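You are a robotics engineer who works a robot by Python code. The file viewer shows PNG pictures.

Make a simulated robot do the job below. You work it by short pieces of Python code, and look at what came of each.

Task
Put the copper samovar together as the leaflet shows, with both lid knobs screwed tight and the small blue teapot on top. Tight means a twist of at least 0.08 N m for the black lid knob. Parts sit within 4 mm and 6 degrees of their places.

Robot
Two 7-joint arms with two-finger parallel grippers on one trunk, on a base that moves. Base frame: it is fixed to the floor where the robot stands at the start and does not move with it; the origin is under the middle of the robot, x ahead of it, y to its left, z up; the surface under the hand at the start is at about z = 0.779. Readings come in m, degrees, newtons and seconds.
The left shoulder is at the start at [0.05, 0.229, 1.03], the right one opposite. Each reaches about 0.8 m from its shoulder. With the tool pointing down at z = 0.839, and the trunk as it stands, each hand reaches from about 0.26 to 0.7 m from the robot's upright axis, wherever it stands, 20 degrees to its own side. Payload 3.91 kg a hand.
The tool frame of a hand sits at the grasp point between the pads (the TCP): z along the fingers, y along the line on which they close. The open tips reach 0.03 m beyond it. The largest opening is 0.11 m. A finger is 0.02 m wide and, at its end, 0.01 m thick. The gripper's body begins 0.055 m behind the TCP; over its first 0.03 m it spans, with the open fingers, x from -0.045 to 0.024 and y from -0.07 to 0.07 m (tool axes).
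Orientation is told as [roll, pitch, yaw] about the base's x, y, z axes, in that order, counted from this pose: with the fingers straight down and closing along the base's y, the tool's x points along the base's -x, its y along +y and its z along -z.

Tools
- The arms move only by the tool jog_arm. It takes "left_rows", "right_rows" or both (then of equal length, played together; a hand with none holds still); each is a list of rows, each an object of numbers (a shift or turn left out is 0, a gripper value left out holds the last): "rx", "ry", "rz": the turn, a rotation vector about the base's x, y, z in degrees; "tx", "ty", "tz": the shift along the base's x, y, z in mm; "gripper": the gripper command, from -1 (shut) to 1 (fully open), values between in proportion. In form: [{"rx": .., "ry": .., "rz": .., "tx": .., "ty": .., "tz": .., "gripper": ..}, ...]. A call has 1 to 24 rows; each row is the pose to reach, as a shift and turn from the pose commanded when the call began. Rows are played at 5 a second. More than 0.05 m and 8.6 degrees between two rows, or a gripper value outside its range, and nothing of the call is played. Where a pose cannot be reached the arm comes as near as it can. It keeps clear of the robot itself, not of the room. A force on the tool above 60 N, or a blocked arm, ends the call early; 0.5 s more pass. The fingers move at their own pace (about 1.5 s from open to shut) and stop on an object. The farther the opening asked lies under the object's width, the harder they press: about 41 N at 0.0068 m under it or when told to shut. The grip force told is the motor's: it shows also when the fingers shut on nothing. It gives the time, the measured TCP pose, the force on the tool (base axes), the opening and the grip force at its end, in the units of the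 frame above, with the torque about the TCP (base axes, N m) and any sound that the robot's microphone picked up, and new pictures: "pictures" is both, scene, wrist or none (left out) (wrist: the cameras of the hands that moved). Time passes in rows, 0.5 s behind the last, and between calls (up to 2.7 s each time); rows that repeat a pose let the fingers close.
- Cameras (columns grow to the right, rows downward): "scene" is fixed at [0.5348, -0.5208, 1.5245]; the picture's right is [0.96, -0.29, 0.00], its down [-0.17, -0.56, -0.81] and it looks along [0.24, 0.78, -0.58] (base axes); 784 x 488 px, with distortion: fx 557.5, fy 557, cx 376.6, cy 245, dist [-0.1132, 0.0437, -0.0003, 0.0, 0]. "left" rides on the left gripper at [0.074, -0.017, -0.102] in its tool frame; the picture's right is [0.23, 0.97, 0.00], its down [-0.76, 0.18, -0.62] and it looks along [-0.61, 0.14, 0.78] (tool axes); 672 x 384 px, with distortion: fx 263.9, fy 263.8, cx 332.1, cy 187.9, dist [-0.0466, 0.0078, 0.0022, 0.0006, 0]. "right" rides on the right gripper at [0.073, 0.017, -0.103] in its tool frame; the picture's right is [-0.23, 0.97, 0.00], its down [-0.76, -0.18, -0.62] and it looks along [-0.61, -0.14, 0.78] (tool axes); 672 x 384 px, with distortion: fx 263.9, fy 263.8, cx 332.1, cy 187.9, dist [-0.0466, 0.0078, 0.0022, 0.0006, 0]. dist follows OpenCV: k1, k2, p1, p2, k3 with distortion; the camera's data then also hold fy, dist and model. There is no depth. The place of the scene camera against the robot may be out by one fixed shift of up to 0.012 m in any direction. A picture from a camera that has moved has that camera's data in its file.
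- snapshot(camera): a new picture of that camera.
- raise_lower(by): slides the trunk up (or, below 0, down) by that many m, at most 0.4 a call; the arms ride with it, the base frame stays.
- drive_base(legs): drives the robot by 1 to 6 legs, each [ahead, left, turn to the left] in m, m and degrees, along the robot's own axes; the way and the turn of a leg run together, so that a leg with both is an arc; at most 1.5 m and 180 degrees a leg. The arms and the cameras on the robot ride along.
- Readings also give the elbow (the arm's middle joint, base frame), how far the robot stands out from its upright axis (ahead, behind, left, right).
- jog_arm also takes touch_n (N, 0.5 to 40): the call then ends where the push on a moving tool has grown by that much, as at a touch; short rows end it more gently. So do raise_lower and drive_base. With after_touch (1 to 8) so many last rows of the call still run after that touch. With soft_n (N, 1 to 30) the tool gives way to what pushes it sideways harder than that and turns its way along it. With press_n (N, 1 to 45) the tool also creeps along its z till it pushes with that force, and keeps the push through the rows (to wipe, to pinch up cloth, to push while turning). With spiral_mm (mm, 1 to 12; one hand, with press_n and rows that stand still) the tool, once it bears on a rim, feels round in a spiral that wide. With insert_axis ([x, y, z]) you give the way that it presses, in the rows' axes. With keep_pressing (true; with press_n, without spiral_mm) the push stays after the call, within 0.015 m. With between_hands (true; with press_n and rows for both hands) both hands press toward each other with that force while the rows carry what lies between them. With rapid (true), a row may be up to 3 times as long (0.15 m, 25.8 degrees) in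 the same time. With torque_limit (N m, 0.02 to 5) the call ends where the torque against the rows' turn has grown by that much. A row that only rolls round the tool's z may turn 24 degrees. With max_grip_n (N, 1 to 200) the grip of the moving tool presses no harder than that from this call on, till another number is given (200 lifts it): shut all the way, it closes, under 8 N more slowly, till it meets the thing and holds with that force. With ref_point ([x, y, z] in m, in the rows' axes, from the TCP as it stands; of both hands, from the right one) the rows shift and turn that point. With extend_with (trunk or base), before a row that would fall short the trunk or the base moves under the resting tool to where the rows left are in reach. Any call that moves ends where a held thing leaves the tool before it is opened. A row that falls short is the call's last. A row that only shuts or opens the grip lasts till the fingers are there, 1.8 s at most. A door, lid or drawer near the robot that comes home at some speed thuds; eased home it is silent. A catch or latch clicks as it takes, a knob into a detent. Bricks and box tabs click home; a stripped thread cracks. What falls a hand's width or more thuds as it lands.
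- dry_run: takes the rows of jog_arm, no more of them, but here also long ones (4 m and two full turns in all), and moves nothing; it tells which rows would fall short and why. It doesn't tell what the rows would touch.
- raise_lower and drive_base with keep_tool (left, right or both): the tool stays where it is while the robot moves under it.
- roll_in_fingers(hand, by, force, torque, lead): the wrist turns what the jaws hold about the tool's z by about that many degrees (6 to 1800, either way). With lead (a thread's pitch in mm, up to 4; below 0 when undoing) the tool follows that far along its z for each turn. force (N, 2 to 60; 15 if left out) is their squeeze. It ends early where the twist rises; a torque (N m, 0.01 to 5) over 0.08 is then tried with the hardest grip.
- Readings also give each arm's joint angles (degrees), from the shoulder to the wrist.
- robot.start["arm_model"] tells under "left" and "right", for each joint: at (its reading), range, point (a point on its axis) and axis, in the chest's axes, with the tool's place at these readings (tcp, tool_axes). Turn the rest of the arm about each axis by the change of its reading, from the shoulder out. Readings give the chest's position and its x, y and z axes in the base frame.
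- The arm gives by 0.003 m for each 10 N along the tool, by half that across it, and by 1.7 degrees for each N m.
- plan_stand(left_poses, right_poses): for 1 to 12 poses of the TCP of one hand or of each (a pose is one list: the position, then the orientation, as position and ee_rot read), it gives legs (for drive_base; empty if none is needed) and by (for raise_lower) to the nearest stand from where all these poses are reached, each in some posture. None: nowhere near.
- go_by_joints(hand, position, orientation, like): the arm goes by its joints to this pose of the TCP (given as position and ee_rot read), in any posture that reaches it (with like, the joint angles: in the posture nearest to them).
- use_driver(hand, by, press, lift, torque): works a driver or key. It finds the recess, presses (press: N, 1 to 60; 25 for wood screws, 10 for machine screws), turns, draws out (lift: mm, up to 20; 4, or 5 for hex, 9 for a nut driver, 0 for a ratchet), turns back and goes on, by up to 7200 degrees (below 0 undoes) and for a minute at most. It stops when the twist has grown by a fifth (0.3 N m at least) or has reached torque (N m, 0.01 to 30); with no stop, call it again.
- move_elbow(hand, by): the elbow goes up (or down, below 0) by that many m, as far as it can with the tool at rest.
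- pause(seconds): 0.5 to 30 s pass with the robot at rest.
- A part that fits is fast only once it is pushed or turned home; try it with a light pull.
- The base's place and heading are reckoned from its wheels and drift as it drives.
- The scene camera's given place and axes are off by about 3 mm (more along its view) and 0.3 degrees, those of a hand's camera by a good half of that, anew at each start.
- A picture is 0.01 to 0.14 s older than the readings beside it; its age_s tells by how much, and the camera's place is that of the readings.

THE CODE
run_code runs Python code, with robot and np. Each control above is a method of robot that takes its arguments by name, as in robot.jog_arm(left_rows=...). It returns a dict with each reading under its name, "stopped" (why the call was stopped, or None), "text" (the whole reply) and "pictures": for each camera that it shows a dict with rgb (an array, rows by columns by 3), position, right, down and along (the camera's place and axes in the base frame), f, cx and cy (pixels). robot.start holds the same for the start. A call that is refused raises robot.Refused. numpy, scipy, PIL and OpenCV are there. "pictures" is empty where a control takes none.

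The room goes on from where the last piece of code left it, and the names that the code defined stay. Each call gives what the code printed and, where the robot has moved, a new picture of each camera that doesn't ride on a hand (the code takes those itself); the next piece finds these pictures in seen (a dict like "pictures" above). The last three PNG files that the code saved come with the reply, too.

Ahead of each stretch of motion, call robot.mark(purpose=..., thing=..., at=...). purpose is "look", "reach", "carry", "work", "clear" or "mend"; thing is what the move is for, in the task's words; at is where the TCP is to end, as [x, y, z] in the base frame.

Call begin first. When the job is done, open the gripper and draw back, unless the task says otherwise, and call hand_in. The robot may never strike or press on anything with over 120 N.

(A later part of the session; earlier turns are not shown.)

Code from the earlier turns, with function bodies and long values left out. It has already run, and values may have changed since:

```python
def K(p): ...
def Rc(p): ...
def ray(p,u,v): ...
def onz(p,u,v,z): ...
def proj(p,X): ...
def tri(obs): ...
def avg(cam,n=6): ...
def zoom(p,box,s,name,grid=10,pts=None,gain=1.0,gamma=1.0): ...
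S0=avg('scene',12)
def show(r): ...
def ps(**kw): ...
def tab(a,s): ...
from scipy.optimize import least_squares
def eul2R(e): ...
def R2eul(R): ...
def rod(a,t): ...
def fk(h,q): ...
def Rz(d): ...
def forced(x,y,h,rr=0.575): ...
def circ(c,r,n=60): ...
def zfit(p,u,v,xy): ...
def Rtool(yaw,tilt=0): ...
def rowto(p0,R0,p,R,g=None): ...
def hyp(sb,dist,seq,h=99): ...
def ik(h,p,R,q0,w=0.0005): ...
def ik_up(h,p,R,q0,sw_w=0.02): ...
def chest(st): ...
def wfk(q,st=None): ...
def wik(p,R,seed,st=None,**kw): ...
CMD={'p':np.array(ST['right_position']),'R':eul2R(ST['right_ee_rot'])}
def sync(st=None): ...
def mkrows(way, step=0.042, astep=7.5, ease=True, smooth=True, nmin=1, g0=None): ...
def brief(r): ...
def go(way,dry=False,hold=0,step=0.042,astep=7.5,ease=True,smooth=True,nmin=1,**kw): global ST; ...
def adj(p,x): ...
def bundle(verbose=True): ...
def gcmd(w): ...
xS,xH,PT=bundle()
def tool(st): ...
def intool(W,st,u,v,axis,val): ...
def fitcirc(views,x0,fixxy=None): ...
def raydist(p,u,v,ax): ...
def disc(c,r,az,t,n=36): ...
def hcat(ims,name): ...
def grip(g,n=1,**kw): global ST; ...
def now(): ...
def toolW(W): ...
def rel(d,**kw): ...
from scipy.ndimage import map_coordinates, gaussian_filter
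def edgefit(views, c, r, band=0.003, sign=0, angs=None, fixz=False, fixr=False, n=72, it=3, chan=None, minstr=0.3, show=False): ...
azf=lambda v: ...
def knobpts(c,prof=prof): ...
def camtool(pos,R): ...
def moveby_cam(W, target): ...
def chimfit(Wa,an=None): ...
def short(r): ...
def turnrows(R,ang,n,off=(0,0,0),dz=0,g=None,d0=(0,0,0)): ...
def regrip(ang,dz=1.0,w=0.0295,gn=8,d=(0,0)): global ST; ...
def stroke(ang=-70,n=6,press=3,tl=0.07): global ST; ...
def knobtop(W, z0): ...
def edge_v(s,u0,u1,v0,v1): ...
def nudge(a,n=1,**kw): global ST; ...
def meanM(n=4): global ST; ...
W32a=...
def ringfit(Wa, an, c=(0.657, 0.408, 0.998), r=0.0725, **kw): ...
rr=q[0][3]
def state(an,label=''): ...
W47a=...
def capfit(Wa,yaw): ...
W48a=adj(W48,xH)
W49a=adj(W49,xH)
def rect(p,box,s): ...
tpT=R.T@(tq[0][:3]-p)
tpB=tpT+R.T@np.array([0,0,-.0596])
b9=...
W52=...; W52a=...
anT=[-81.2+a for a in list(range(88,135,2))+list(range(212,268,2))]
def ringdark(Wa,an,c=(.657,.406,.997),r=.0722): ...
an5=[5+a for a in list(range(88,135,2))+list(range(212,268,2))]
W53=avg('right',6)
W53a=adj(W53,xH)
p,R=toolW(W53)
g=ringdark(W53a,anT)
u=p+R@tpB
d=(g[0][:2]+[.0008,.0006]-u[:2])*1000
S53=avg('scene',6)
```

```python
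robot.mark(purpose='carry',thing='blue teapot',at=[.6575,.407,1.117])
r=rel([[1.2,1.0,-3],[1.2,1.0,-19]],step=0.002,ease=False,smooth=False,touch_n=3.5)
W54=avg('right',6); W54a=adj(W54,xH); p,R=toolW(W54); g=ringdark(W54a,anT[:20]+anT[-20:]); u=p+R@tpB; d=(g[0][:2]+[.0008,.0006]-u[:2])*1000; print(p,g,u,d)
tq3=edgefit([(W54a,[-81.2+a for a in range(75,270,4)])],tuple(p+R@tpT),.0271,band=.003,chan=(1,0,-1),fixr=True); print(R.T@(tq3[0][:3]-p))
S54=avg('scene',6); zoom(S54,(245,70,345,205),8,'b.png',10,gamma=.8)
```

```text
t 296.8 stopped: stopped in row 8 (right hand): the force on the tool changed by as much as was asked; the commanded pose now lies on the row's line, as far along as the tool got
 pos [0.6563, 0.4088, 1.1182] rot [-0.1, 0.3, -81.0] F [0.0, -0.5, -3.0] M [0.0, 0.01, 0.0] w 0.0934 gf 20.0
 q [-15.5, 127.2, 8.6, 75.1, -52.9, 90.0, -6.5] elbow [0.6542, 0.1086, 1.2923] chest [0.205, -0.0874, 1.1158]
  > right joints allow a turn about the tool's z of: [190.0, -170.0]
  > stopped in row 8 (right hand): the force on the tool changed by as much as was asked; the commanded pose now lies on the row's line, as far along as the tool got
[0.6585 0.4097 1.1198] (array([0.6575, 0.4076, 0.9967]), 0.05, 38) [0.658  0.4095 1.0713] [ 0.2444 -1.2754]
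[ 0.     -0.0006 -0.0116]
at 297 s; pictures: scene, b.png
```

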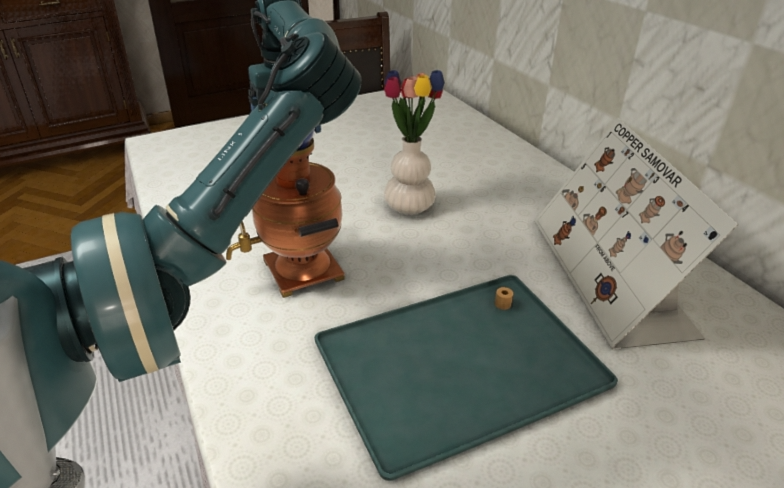

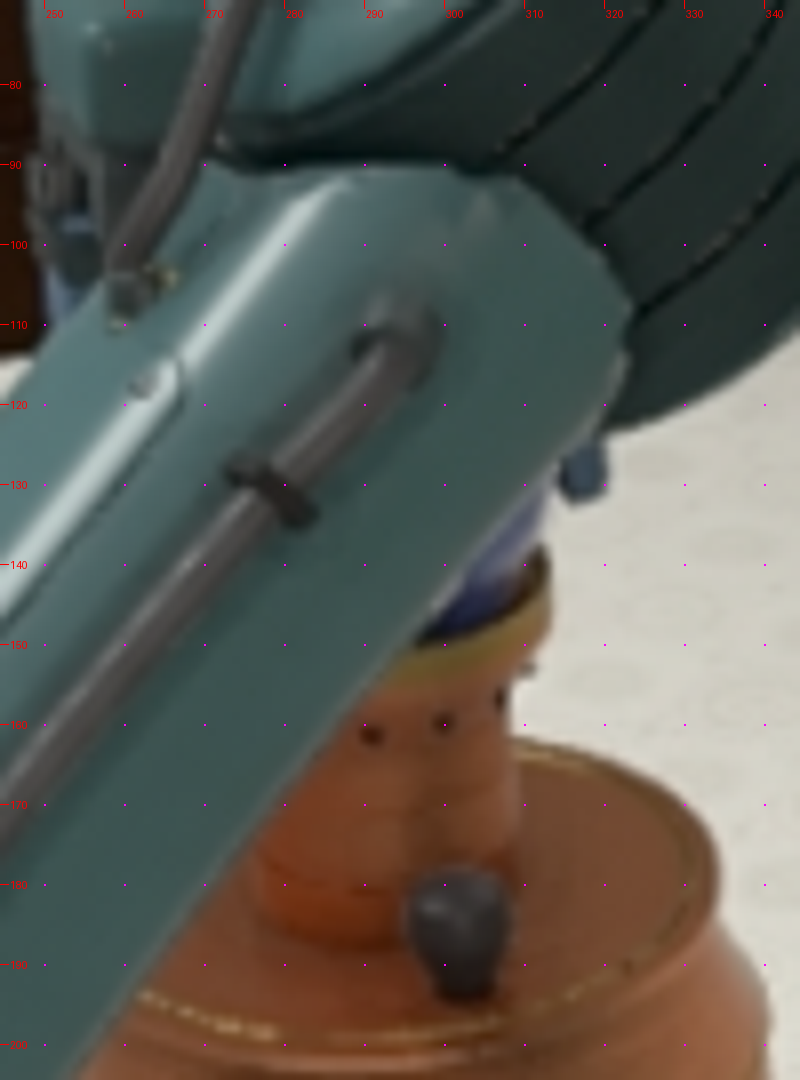

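```python
r=rel([[0,-.8,-3.0]],step=0.001,ease=False,hold=2)
W55=avg('right',6); W55a=adj(W55,xH); p,R=toolW(W55); g=ringdark(W55a,anT[:20]+anT[-20:]); u=p+R@tpB; d=(g[0][:2]+[.0008,.0006]-u[:2])*1000; print(p,g,u,d)
tq3=edgefit([(W55a,[-81.2+a for a in range(75,270,4)])],tuple(p+R@tpT),.0271,band=.003,chan=(1,0,-1),fixr=True); print(R.T@(tq3[0][:3]-p))
```

```text
t 298.1 stopped: None
 pos [0.6561, 0.4085, 1.1181] rot [-0.1, 0.3, -81.0] F [1.1, 0.2, 3.2] M [0.01, 0.07, -0.02] w 0.0934 gf 19.3
 q [-15.4, 127.1, 8.5, 75.2, -52.9, 89.9, -6.4] elbow [0.6542, 0.1086, 1.2923] chest [0.2048, -0.0876, 1.1159]
  > right_mean force: [0.47, 0.33, 2.37]
  > right joints allow a turn about the tool's z of: [190.0, -170.0]
[0.6583 0.4094 1.1197] (array([0.6575, 0.4076, 0.9969]), 0.05, 38) [0.6578 0.4092 1.0712] [ 0.5556 -0.9994]
[-0.0001 -0.0006 -0.0114]
at 298 s; pictures: scene
```

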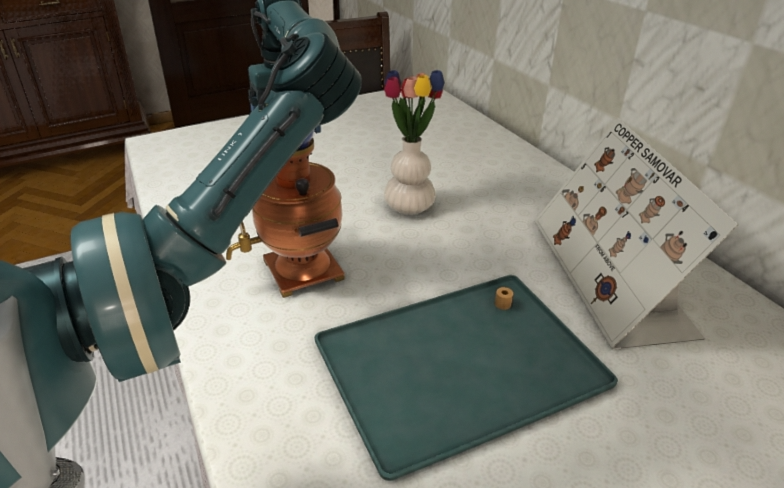

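```python
robot.mark(purpose='clear',thing='blue teapot',at=[.657,.405,1.19])
r=robot.jog_arm(right_rows=[dict(tz=0.8,gripper=1.0)]); ST=r; short(r); sync()
p=CMD['p']; Rn=CMD['R']
r=go([(p+[0,0,.04],Rn),(p+[.001,-.008,.072],Rn)],step=0.02)
W56=avg('right',6); W56a=adj(W56,xH); p,R=toolW(W56); print(p)
tq4=edgefit([(W56a,None)],(.658,.408,1.128),.0271,band=.003,chan=(1,0,-1),fixr=True); g=ringdark(W56a,anT); print(tq4,g)
zoom(W56a,(200,0,470,240),5,'a.png',10,gamma=.8)
```

```text
299.1 [0.6561, 0.4095, 1.1181] [-0.1, 0.2, -81.0] F [0.2, 0.2, 0.0] M [0.03, 0.03, 0.01] w 0.1099 0.0 []
t 300.6 stopped: None
 pos [0.6572, 0.3997, 1.1901] rot [-0.2, 0.2, -81.0] F [0.4, -1.0, 0.6] M [-0.01, 0.03, -0.02] w 0.1099 gf 0.1
 q [-14.3, 132.2, 11.0, 66.1, -49.5, 99.4, -10.4] elbow [0.6368, 0.1058, 1.3158] chest [0.2049, -0.0875, 1.1159]
  > right joints allow a turn about the tool's z of: [190.0, -170.0]
[0.6602 0.4005 1.1897]
(array([0.6578, 0.409 , 1.1291, 0.0271]), 0.01, [72]) (array([0.6576, 0.4067, 0.9952]), 0.06, 44)
at 301 s; pictures: scene, a.png
```

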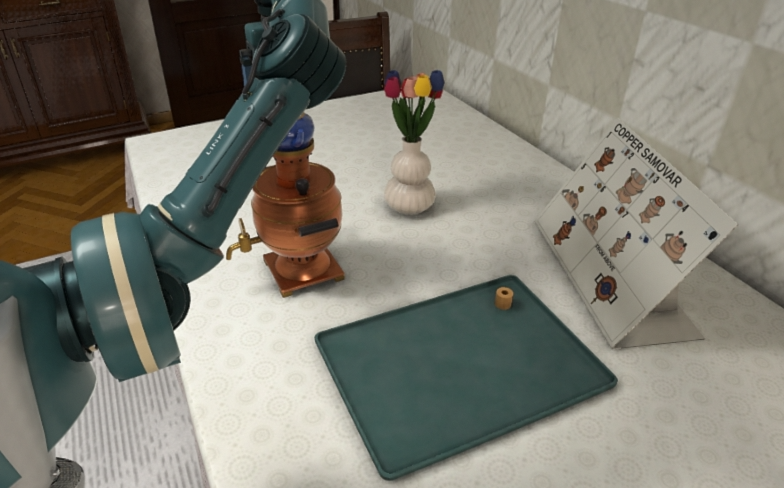

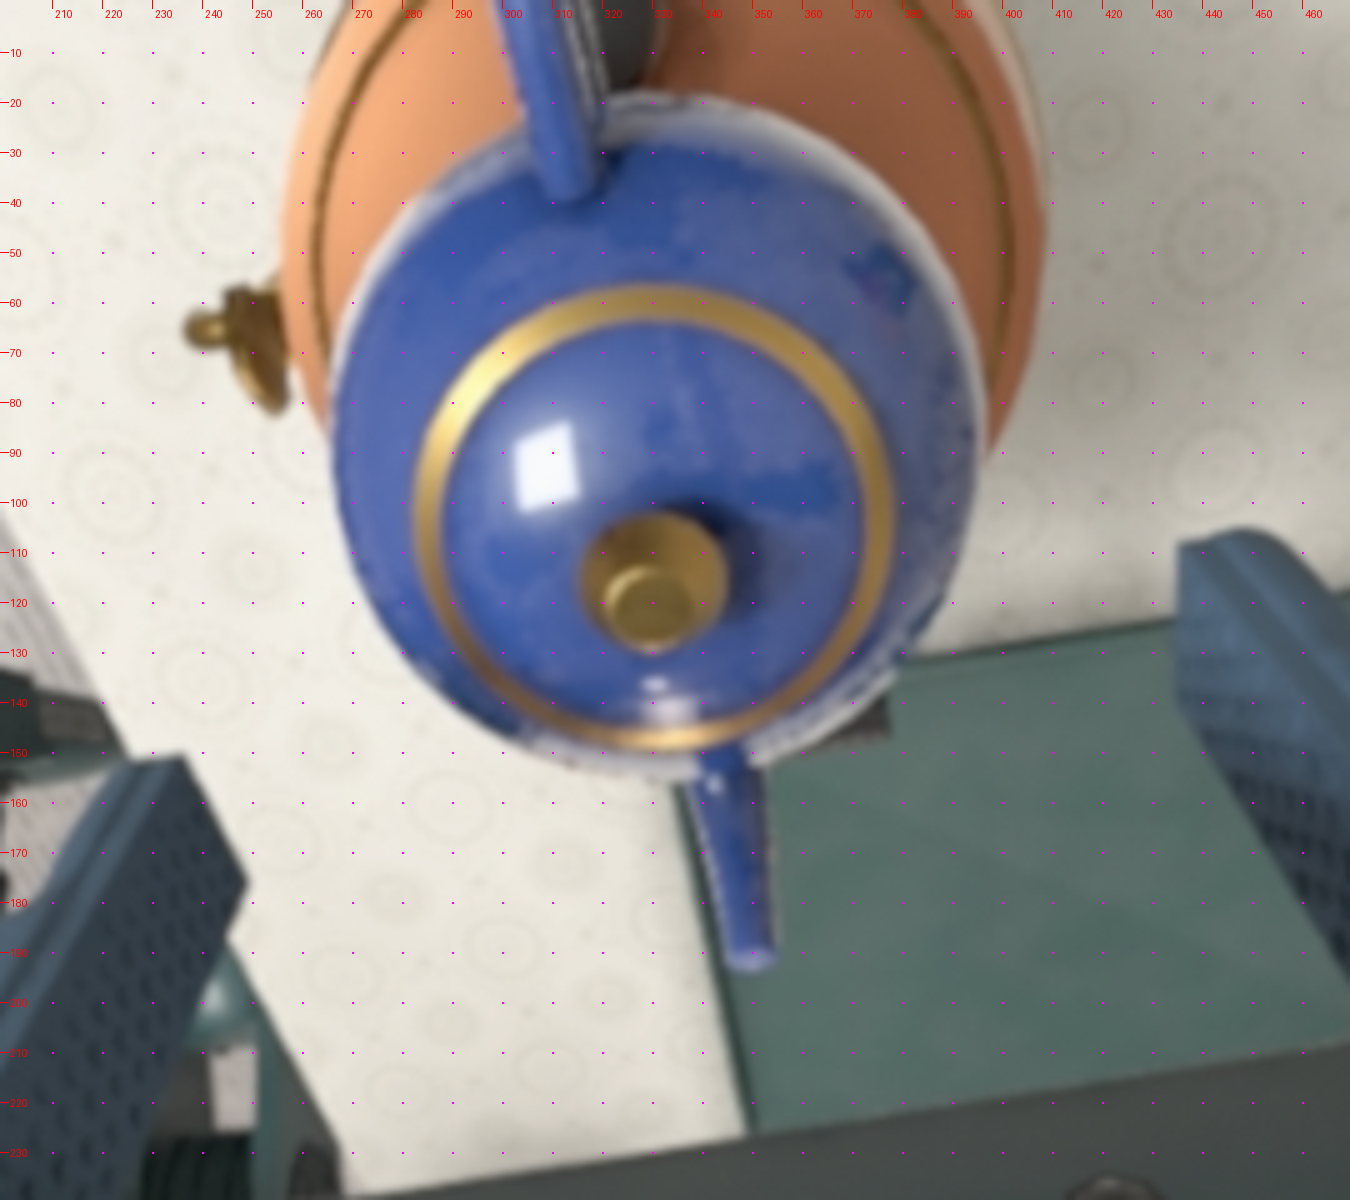

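```python
print('teapot az',azf(onz(W56a,307.5,10,1.124)-onz(W56a,349.5,191,1.126)))
robot.mark(purpose='clear',thing='blue teapot',at=[.88,.08,1.06])
r=go([([.70,.27,1.19],Rn),([.88,.08,1.06],Rtool(-65,0))],step=0.04)
S57=avg('scene',10); S57a=adj(S57,xS)
zoom(S57,(205,85,365,305),6,'b.png',10,gamma=.9)
hcat([zoom(S0,(360,50,760,480),2,None,0),zoom(S57,(360,50,760,480),2,None,0)],'a.png')
```

```text
teapot az 98.42410332767192
t 303.5 stopped: None
 pos [0.8801, 0.0781, 1.0579] rot [0.3, 0.3, -64.9] F [-0.3, -0.4, 0.4] M [0.01, -0.02, 0.02] w 0.1099 gf 0.1
 q [63.5, 135.6, -67.9, 83.5, -71.6, 94.5, -63.6] elbow [0.6807, -0.1476, 1.2143] chest [0.2059, -0.0878, 1.1162]
  > right joints allow a turn about the tool's z of: [310.0, -110.0]
at 303 s; pictures: scene, b.png, a.png
```

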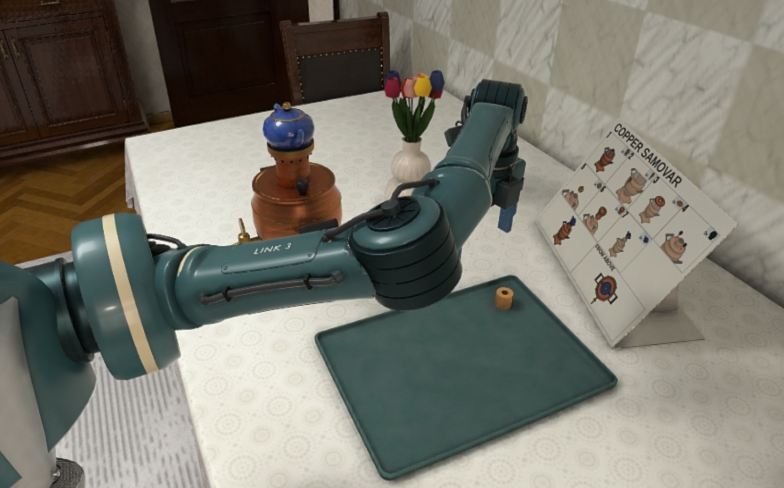

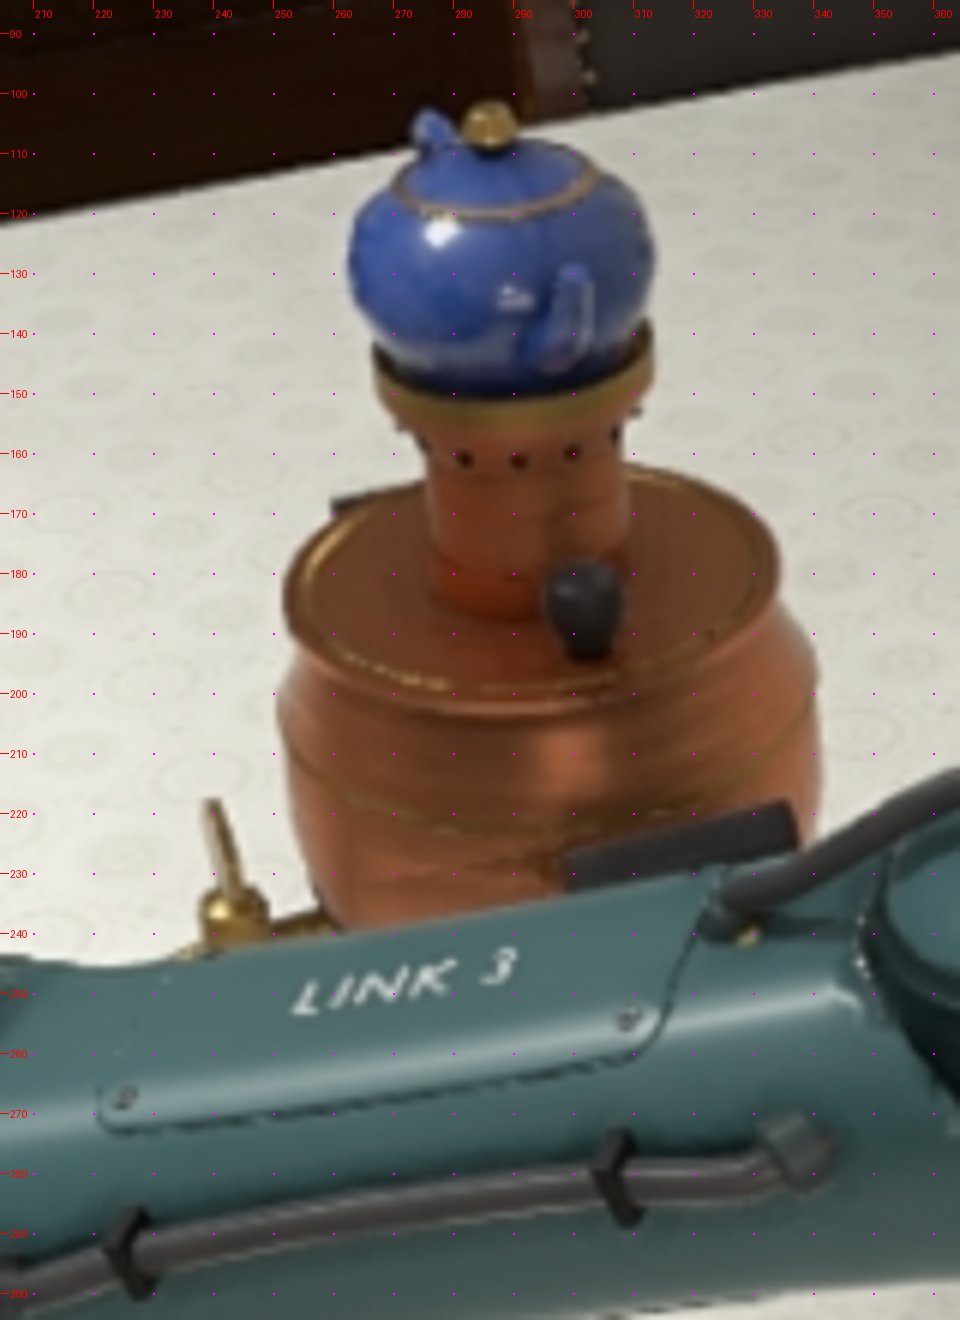

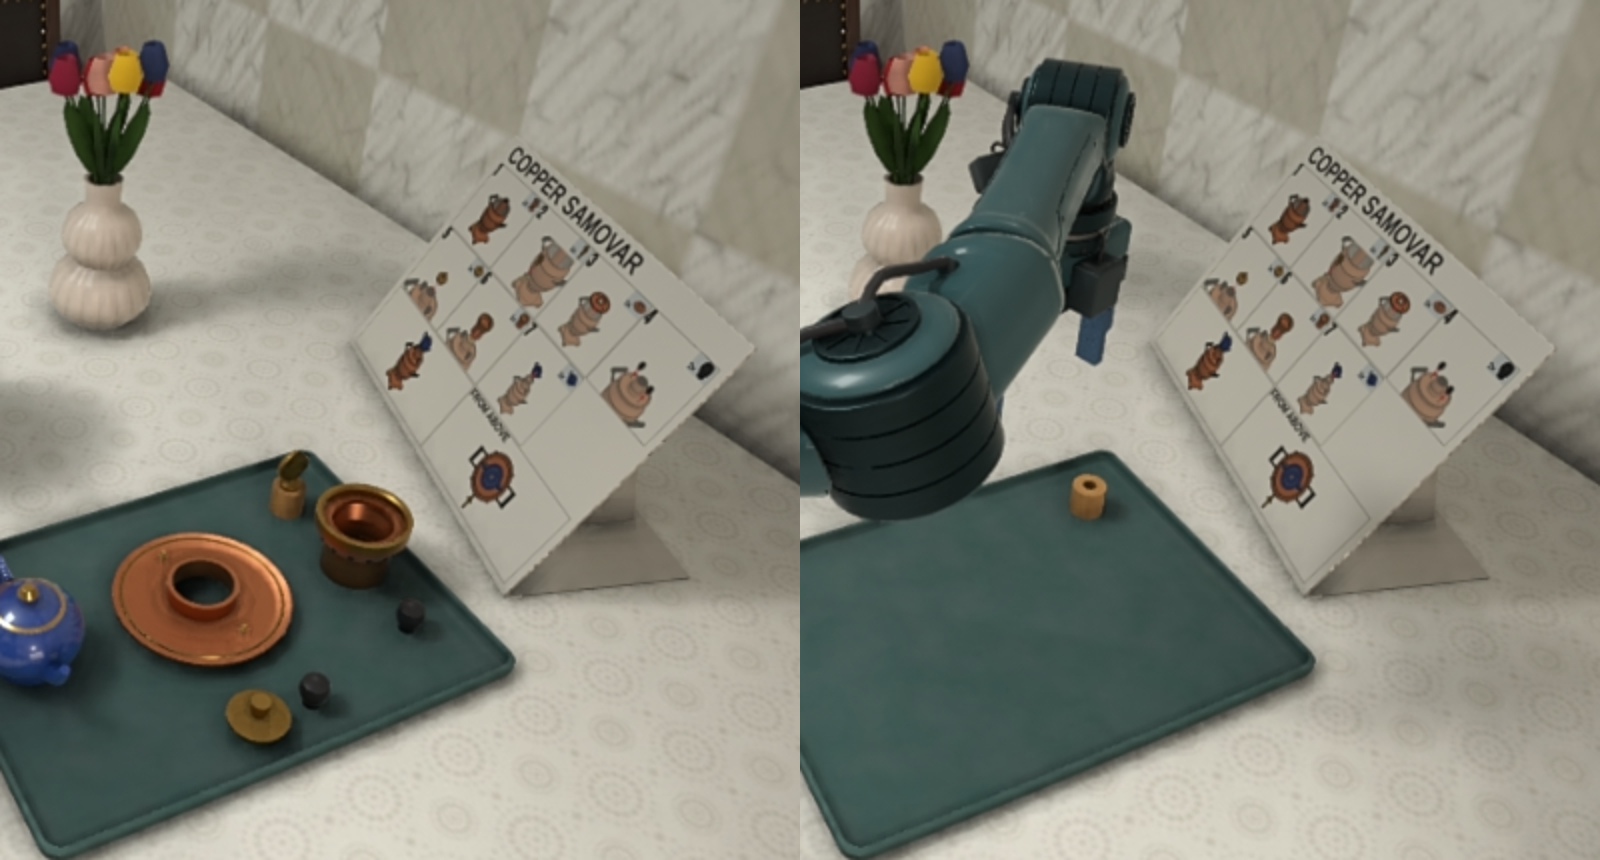

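```python
kc2=np.array([.5464,.3886,.9245])
a=zoom(S57a,(228,208,258,248),16,None,0,pts=proj(S57a,disc(kc2,.016,98.7,.0045)))
kc3=np.array([.5468,.3897,.9245])
b=zoom(W32a,(160,35,225,110),9,None,0,pts=proj(W32a,np.r_[disc(kc3,.016,98.7,.0045),circ([kc3[0],kc3[1],.8998],.011,24)]))
c_=zoom(W56a,(228,45,270,90),14,None,0,pts=proj(W56a,disc(kc3,.016,98.7,.0045)))
hcat([a,b,c_],'a.png')
```

```text
at 303 s; pictures: a.png
```

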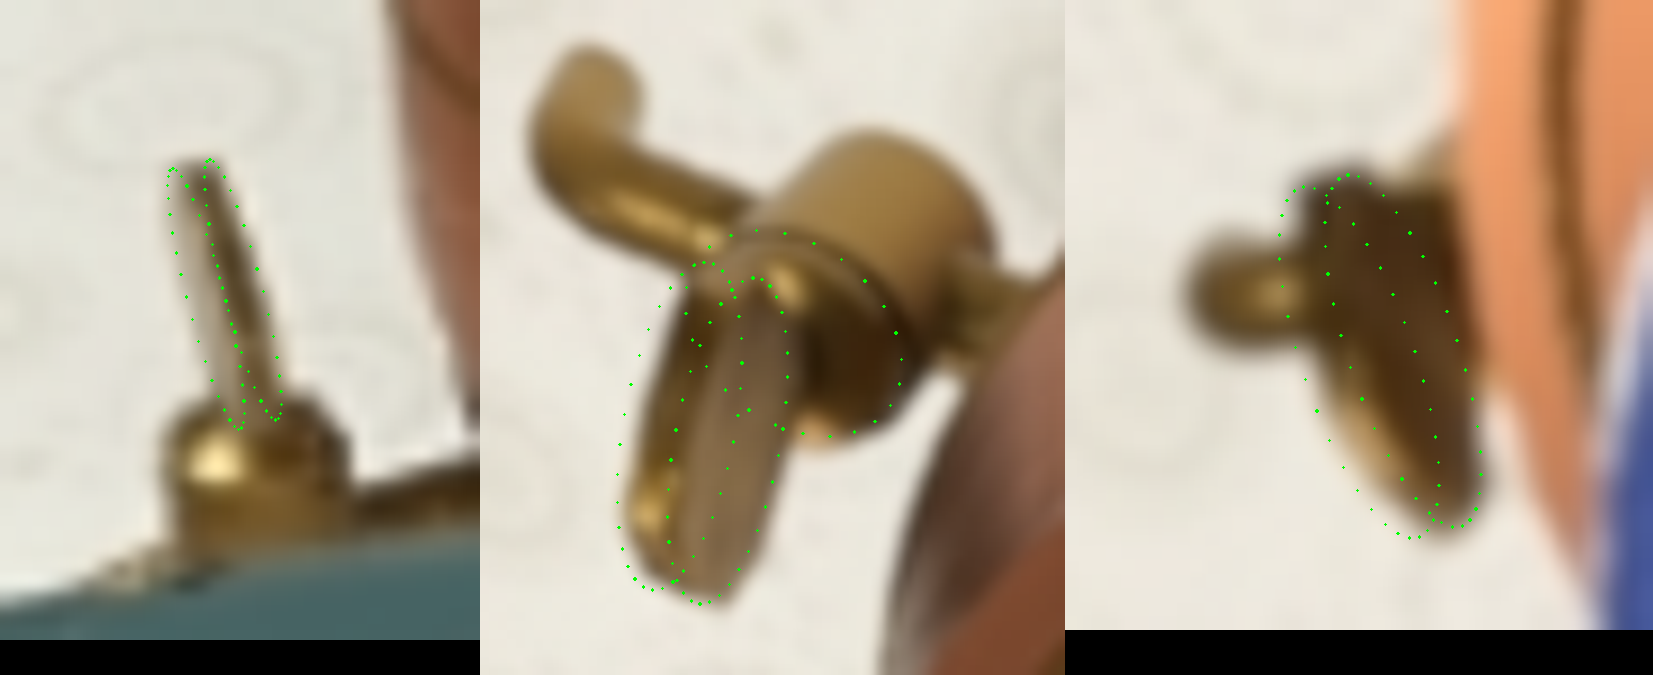

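Request:
hand_in()

```text
Handed in.
```

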